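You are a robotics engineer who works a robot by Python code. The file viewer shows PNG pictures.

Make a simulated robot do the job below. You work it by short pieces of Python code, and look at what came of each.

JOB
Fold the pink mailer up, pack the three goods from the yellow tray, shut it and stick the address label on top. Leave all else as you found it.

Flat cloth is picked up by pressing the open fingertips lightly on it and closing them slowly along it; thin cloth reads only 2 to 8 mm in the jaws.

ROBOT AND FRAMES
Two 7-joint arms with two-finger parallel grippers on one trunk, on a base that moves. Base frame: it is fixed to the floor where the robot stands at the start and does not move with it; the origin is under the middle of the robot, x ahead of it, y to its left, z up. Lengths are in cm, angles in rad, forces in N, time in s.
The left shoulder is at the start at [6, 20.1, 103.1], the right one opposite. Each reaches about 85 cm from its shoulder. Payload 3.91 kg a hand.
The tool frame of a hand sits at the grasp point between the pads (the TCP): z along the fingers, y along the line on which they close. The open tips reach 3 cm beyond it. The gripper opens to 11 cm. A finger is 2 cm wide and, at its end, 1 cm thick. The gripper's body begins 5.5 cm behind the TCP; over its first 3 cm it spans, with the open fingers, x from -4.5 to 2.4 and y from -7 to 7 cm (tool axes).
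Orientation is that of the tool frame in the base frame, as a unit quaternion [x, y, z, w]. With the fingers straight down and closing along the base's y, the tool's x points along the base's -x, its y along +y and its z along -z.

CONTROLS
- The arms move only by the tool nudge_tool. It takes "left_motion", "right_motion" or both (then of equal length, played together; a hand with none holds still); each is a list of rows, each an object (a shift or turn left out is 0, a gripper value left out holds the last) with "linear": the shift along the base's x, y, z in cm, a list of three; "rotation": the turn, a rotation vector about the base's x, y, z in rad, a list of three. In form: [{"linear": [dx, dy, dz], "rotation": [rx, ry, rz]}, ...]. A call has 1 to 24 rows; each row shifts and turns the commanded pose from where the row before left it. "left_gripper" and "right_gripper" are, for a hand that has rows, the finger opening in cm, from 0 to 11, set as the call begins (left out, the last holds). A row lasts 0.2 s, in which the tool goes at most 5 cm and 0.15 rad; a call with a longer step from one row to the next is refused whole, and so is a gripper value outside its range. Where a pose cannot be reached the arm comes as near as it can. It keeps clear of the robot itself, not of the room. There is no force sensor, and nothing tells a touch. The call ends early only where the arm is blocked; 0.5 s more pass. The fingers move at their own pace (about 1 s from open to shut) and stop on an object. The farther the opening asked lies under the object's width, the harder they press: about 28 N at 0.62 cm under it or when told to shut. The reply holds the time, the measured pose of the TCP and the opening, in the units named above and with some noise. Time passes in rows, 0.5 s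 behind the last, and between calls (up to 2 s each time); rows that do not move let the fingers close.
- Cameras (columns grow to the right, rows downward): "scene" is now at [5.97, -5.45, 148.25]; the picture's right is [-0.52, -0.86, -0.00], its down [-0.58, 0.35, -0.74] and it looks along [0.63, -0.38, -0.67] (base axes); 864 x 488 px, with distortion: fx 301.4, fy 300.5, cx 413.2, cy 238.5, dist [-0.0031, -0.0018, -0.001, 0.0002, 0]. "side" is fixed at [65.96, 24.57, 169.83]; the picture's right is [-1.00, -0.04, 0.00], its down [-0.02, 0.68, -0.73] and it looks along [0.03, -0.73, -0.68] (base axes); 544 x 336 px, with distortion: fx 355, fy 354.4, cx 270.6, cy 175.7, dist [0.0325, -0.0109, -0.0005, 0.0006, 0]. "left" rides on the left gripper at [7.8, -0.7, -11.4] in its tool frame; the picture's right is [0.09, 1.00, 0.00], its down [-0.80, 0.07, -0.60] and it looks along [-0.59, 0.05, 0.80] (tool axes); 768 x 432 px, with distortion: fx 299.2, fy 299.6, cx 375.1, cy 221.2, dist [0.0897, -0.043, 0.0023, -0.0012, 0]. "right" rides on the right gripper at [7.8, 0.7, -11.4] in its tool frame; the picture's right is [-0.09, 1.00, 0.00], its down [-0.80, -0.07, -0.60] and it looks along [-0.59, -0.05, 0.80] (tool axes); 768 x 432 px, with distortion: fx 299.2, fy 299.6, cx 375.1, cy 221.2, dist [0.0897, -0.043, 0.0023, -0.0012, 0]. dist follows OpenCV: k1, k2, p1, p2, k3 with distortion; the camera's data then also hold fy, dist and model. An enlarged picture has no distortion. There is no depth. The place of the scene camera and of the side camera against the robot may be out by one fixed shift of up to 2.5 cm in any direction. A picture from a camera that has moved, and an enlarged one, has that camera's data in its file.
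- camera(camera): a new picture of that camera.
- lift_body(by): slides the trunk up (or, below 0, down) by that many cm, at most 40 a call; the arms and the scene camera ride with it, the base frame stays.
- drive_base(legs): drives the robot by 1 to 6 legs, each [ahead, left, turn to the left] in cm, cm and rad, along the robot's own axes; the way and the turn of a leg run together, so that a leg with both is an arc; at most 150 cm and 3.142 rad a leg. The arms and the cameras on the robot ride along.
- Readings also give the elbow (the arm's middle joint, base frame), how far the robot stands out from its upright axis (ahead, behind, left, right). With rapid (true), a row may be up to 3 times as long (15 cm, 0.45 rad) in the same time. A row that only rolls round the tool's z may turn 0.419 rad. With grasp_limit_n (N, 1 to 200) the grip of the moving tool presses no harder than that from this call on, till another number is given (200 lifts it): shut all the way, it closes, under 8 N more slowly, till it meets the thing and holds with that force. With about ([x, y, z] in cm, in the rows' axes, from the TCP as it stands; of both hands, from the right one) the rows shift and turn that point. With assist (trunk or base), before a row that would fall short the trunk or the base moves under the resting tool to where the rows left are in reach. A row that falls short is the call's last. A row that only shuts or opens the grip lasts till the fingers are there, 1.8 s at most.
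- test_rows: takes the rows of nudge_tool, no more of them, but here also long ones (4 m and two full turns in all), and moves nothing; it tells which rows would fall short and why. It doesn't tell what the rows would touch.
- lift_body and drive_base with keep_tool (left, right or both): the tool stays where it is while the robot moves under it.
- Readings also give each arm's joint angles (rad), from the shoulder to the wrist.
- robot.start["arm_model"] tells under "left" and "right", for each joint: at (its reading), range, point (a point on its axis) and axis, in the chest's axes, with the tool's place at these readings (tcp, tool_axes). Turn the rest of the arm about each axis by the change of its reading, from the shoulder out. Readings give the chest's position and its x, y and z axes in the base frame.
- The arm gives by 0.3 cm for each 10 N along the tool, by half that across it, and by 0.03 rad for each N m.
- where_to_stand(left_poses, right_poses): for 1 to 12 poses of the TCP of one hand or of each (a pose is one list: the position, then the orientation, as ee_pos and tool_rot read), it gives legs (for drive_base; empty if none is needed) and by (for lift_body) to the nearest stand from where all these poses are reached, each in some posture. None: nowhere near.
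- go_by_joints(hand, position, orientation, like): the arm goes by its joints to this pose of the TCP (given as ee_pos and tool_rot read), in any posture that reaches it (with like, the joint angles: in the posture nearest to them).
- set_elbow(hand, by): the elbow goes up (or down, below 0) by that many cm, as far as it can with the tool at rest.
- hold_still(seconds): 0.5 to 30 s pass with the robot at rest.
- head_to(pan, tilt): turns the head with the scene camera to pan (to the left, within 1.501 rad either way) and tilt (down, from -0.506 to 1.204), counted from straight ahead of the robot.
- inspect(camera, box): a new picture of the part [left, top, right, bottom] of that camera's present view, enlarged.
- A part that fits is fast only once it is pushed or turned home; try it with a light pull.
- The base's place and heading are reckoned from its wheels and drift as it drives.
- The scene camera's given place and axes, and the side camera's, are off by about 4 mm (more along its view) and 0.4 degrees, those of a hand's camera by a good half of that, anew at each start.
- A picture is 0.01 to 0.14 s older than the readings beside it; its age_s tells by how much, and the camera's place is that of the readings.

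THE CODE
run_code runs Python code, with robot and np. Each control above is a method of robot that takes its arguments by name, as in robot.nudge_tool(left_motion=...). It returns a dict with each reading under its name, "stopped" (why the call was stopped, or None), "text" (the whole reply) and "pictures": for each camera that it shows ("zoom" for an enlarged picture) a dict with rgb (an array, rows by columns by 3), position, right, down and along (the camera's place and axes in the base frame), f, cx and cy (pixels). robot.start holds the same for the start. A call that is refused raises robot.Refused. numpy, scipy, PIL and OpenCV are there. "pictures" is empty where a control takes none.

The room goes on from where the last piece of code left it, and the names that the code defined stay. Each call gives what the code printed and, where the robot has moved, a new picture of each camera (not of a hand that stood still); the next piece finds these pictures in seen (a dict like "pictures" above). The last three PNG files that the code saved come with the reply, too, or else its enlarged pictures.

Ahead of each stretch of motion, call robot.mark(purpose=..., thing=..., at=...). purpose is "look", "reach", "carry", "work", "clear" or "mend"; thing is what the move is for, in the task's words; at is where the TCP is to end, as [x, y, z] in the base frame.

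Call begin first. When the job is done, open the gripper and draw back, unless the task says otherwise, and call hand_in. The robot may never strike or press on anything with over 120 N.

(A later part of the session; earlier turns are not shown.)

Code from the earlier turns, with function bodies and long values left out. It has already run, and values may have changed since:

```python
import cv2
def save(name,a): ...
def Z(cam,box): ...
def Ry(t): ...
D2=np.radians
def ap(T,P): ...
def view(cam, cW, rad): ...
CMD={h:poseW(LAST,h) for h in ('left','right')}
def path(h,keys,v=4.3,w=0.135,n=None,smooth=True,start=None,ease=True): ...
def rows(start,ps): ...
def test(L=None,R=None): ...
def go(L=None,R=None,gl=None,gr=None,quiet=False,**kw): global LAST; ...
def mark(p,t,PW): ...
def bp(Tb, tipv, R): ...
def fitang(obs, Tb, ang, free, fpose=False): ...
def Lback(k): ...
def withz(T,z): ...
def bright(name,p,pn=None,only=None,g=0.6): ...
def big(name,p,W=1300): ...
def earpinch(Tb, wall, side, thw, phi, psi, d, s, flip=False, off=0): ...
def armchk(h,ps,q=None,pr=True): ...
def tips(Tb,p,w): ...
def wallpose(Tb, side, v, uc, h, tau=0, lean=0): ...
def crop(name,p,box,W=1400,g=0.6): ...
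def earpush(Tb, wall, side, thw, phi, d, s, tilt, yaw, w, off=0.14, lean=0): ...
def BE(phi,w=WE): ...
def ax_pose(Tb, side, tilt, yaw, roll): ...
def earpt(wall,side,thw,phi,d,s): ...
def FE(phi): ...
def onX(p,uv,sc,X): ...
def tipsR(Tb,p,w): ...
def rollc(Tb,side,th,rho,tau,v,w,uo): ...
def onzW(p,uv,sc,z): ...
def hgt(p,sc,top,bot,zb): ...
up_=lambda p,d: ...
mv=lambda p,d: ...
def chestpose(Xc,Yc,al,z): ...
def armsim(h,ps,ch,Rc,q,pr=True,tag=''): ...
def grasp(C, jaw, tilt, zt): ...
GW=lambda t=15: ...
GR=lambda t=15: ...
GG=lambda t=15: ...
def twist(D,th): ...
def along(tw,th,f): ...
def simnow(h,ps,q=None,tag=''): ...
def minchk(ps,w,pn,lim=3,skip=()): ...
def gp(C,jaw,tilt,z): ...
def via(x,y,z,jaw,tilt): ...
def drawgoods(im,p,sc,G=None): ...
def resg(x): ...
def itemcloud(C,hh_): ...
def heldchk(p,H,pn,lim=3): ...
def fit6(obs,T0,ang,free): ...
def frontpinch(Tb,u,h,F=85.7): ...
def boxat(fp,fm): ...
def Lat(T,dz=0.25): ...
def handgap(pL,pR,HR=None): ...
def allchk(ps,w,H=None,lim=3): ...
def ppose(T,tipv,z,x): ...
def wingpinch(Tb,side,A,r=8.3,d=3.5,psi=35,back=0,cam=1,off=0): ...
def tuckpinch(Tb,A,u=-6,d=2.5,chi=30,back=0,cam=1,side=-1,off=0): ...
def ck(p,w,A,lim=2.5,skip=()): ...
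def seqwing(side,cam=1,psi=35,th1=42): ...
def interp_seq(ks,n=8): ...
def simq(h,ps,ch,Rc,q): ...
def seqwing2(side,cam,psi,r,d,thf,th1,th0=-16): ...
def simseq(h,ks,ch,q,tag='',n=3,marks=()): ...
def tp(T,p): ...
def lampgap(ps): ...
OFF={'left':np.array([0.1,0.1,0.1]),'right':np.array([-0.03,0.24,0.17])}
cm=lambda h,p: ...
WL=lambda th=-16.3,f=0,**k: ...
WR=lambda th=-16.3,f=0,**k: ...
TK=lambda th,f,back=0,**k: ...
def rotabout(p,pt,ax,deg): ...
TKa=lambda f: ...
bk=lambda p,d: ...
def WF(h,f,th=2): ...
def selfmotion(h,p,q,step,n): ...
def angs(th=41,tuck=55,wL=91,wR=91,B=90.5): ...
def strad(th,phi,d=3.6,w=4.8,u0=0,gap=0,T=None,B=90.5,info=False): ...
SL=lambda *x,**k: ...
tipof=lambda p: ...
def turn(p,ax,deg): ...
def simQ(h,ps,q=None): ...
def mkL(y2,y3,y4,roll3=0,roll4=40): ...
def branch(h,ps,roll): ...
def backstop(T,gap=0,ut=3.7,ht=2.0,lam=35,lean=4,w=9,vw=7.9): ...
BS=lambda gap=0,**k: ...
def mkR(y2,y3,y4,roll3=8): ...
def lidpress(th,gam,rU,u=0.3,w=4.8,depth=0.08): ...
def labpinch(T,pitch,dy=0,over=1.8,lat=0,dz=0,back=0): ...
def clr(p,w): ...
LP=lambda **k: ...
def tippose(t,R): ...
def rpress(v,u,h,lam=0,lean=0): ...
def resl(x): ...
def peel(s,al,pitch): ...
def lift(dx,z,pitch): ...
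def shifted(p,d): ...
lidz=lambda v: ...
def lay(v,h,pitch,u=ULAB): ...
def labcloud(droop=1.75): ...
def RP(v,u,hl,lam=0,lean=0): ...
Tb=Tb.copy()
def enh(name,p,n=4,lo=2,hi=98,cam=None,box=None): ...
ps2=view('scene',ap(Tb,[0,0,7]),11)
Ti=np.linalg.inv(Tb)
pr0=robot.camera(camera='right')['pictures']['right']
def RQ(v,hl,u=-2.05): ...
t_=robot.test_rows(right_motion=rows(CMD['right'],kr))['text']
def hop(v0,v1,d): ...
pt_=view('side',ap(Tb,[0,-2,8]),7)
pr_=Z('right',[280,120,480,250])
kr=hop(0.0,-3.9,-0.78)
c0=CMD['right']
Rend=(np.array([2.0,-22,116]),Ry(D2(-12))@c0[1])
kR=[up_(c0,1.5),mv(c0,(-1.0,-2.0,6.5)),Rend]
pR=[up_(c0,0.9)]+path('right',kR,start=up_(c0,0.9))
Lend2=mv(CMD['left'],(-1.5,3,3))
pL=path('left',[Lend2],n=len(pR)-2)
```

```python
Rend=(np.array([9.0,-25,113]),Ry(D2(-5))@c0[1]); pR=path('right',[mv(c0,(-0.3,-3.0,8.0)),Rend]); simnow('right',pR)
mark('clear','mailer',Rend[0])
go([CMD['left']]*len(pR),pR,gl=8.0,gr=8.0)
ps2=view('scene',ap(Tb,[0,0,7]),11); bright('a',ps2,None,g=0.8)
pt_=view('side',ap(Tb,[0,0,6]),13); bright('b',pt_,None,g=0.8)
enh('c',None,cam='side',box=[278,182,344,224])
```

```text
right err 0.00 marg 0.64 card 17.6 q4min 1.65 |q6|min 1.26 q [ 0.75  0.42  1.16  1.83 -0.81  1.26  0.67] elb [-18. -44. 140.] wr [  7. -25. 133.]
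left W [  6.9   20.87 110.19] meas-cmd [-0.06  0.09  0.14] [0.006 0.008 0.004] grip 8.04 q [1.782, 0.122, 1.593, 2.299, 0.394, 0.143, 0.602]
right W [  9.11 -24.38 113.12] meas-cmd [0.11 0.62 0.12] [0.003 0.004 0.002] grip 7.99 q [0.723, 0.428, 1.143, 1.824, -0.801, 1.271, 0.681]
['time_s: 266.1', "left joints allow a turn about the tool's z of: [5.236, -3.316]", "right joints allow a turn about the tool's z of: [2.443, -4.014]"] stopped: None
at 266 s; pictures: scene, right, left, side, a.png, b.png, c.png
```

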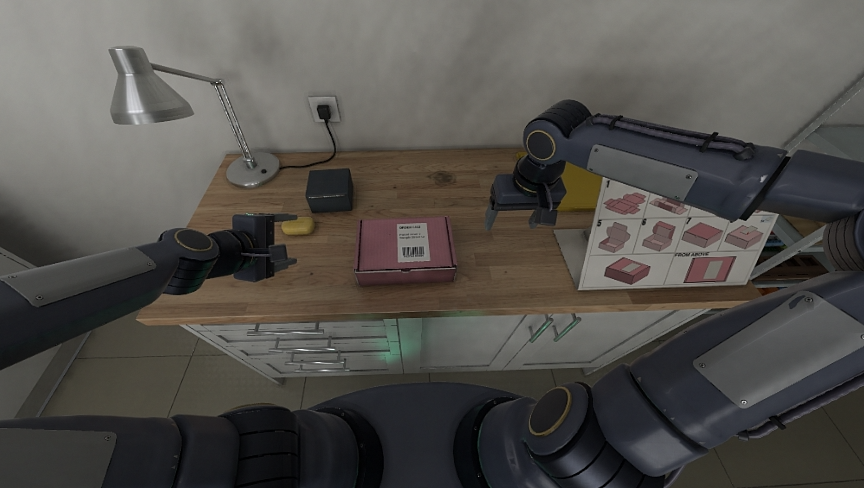

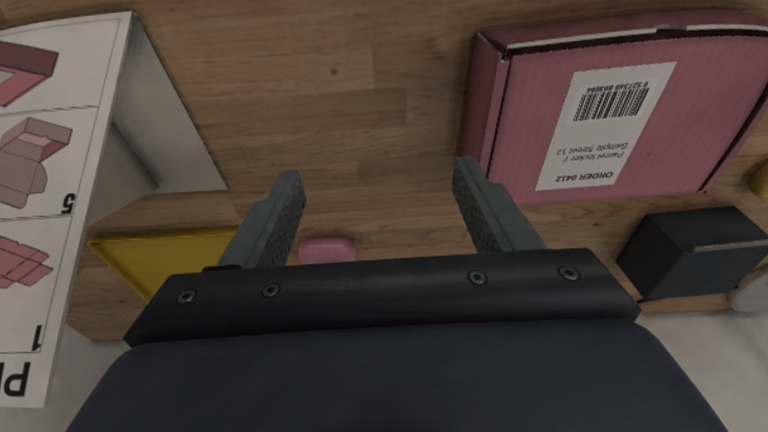

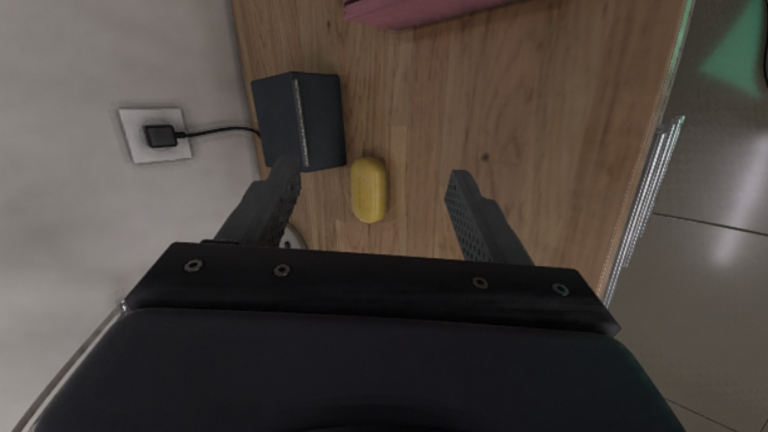

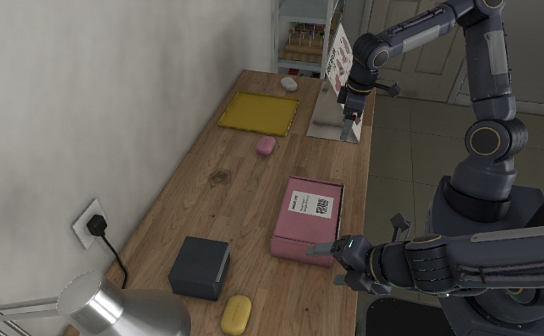

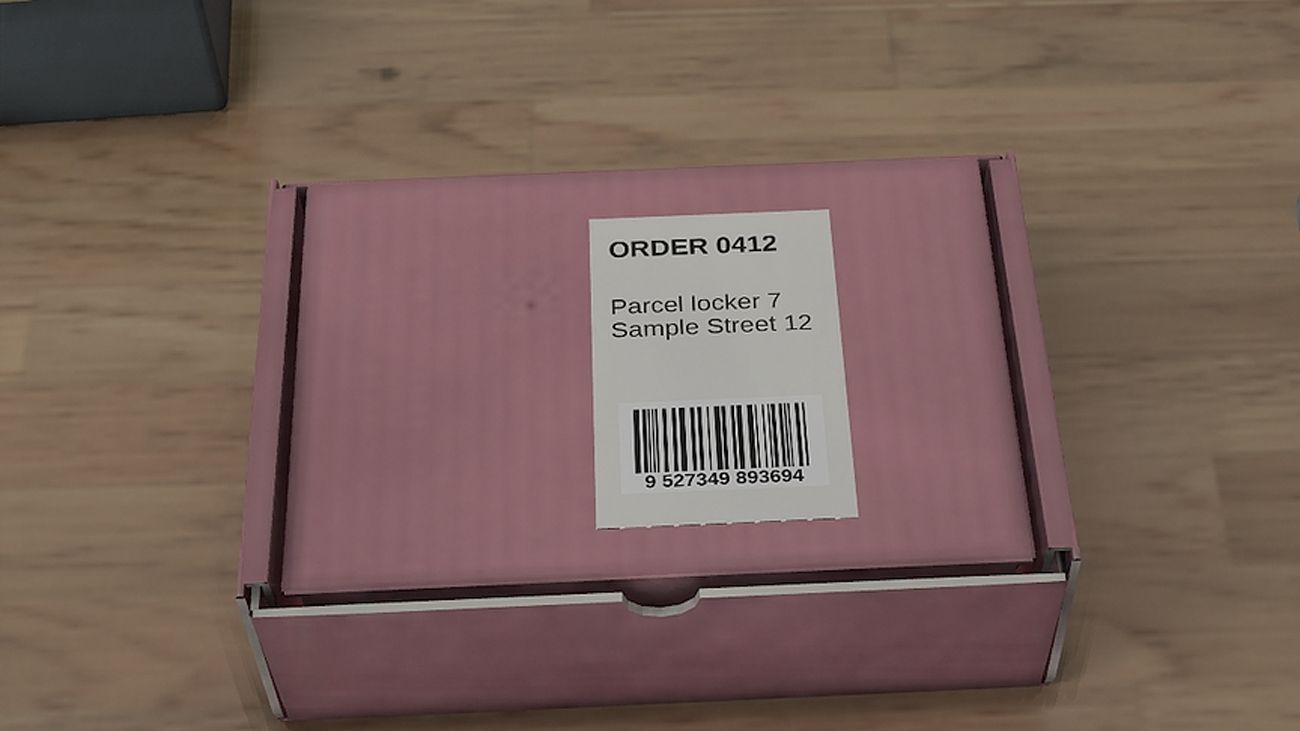

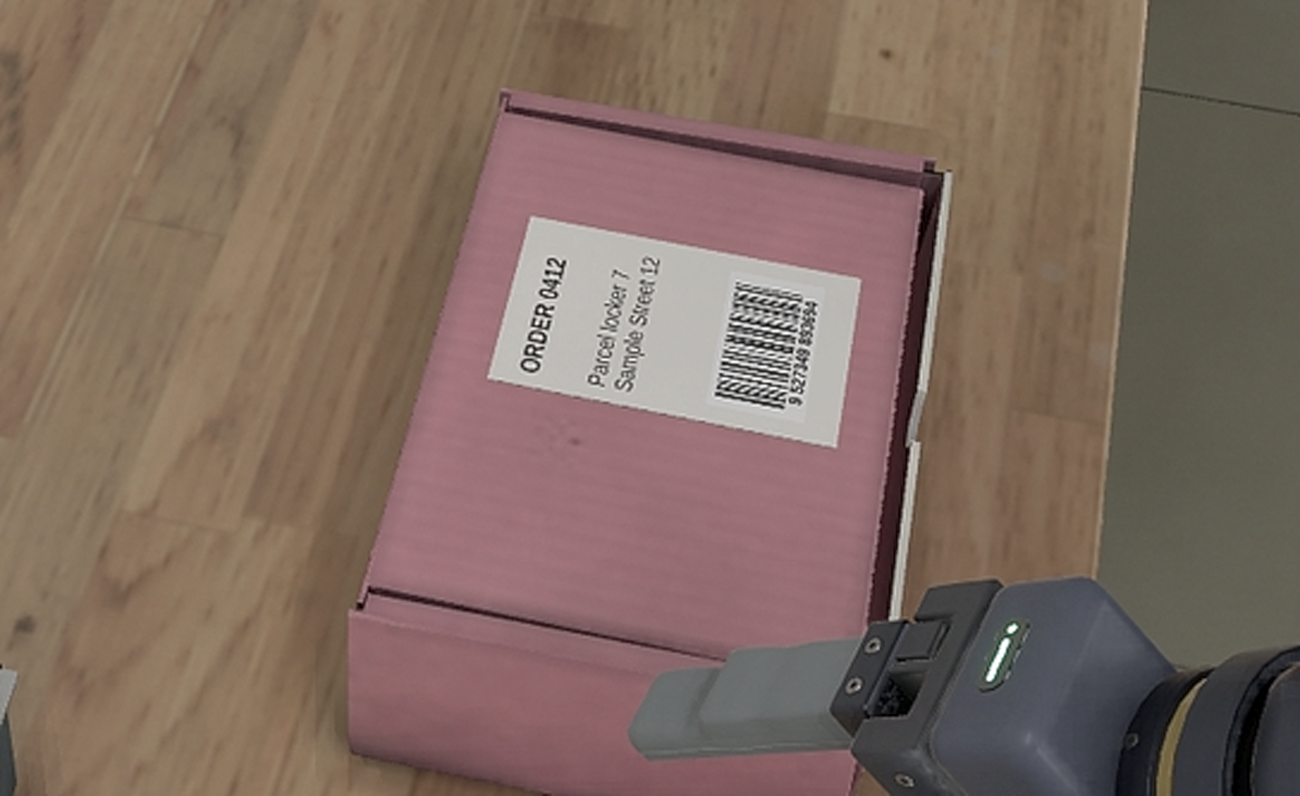

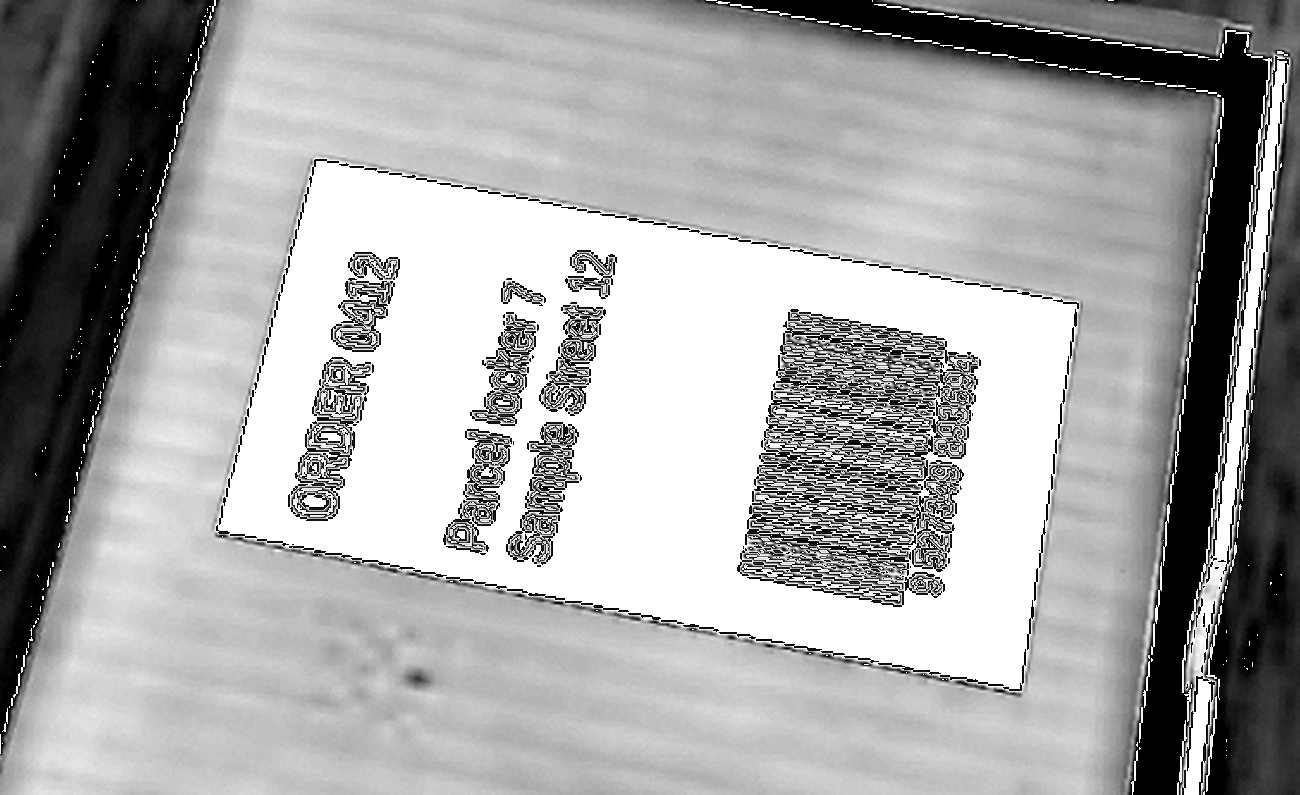

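```python
b_=Z('side',[262,170,356,270])['rgb'].astype(float)
robot.hold_still(seconds=5)
a_=Z('side',[262,170,356,270])['rgb'].astype(float); d=cv2.GaussianBlur(np.abs(a_-b_).mean(2),(9,9),0); print('change over 5 s',d.max().round(1),d.mean().round(2))
s0=robot.start['pictures']['side']['rgb']; s1_=robot.camera(camera='side')['pictures']['side']['rgb']
save('a.png',cv2.resize(np.vstack([s0,s1_]),None,fx=2,fy=2,interpolation=cv2.INTER_CUBIC))
save('b.png',cv2.resize((s0.astype(float)+s1_)/2,None,fx=2.4,fy=2.4,interpolation=cv2.INTER_CUBIC))
ps2=view('scene',ap(Tb,[0,0,7]),11); s1=1300/ps2['rgb'].shape[1]
oa=[(ps2,s1,(253,609),'F',(-14.9,11.55)),(ps2,s1,(1065,573),'F',(-14.9,-11.55)),(ps2,s1,(282,594),'lid',(30.05,10.75)),(ps2,s1,(1035,560),'lid',(30.05,-10.75)),(ps2,s1,(280,186),'B',(15.05,11.55)),(ps2,s1,(1008,156),'B',(15.05,-11.55)),(ps2,s1,(289,719),'F',(-7.65,11.55)),(ps2,s1,(1043,683),'F',(-7.65,-11.55))]
T17,A17=fitang(oa,withz(Tb,91.1),angs(th=92,tuck=86),['F','lid'],True)
for uv in ((589,219),(830,210),(858,517),(597,528)): print(ap(np.linalg.inv(T17),onzW(ps2,uv,s1,98.5)).round(1))
```

```text
change over 5 s 18.5 1.13
{'F': 87.0, 'lid': 91.1} (array([14.75, -2.66, 91.1 ]), 0.0202) res [0.03 0.09 0.03 0.04 0.12 0.17 0.03 0.11]
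[5.6 1.8 7.4]
[ 5.6 -5.8  7.4]
[-6.  -5.7  7.4]
[-5.9  1.8  7.4]
at 271 s; pictures: scene, side, a.png, b.png
```

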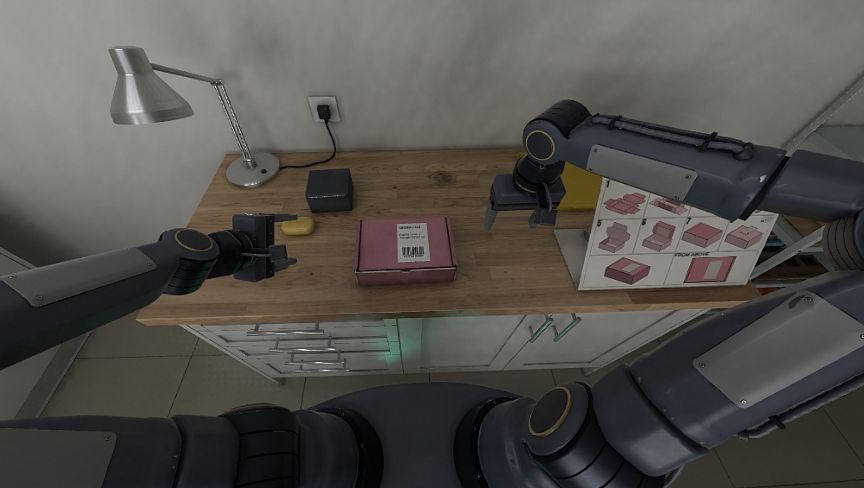

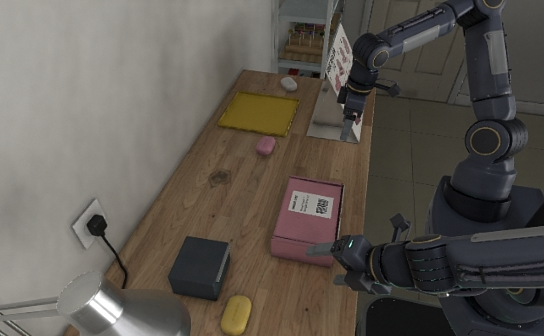

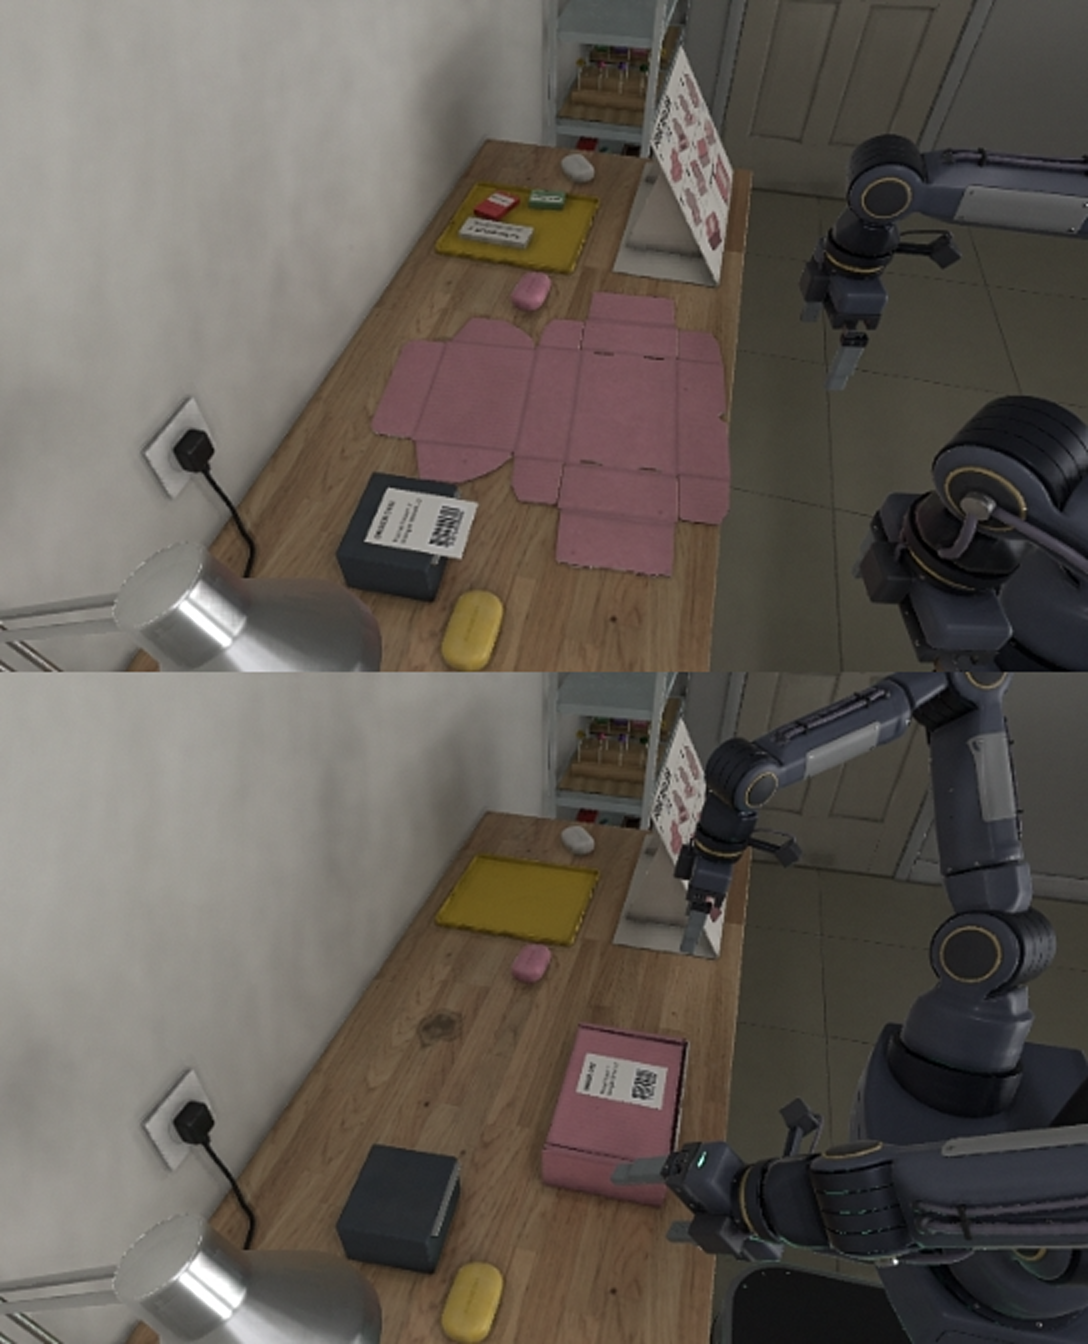

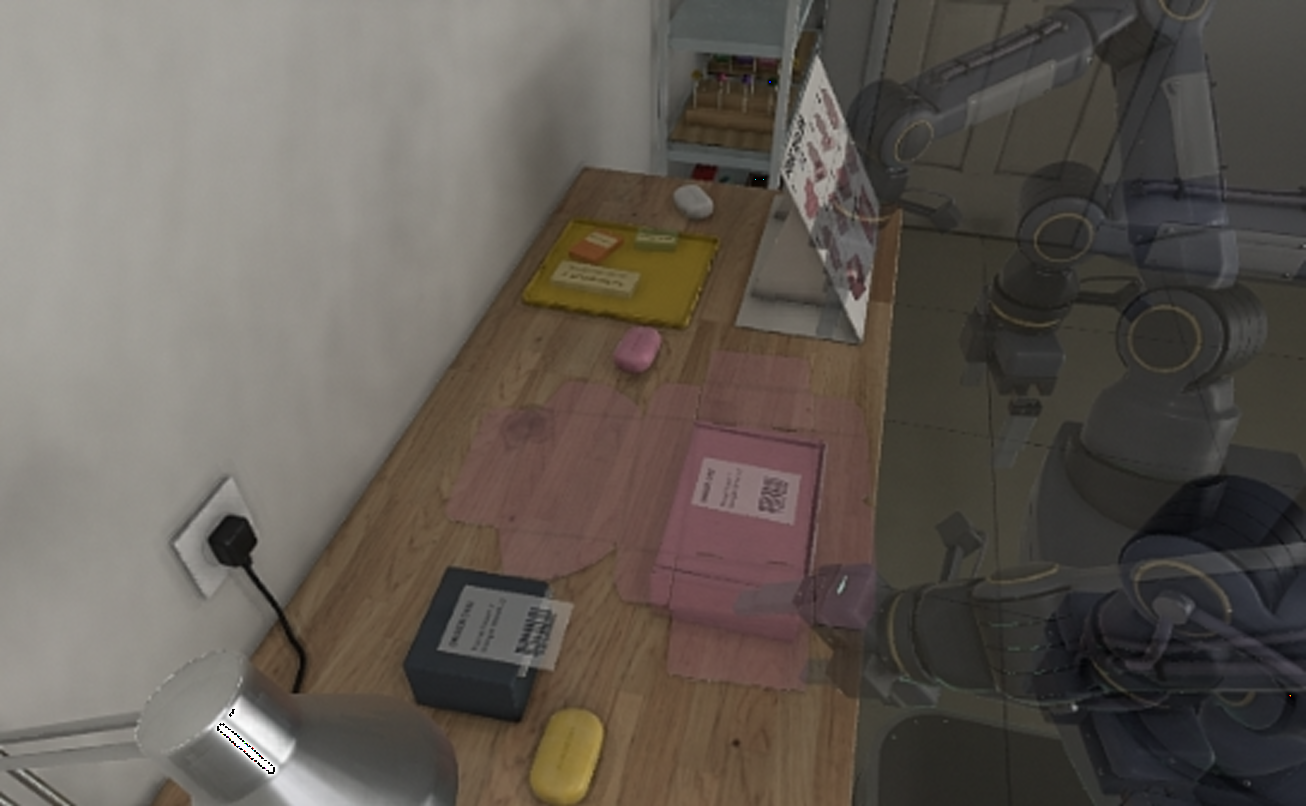

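```python
print(np.unravel_index(d.argmax(),d.shape),d.shape)
save('a.png',np.hstack([a_,np.dstack([np.clip(d*14,0,255)]*3)]))
```

```text
(np.int64(248), np.int64(408)) (333, 544)
at 271 s; pictures: a.png
```

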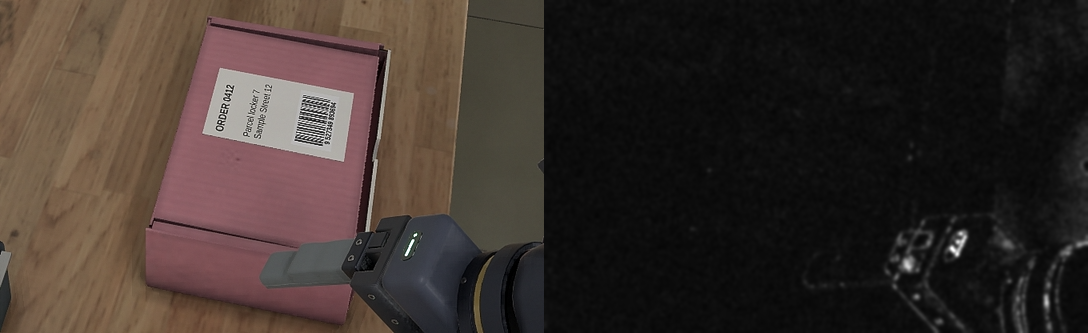

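Request:
hand_in()

```text
Handed in.
```

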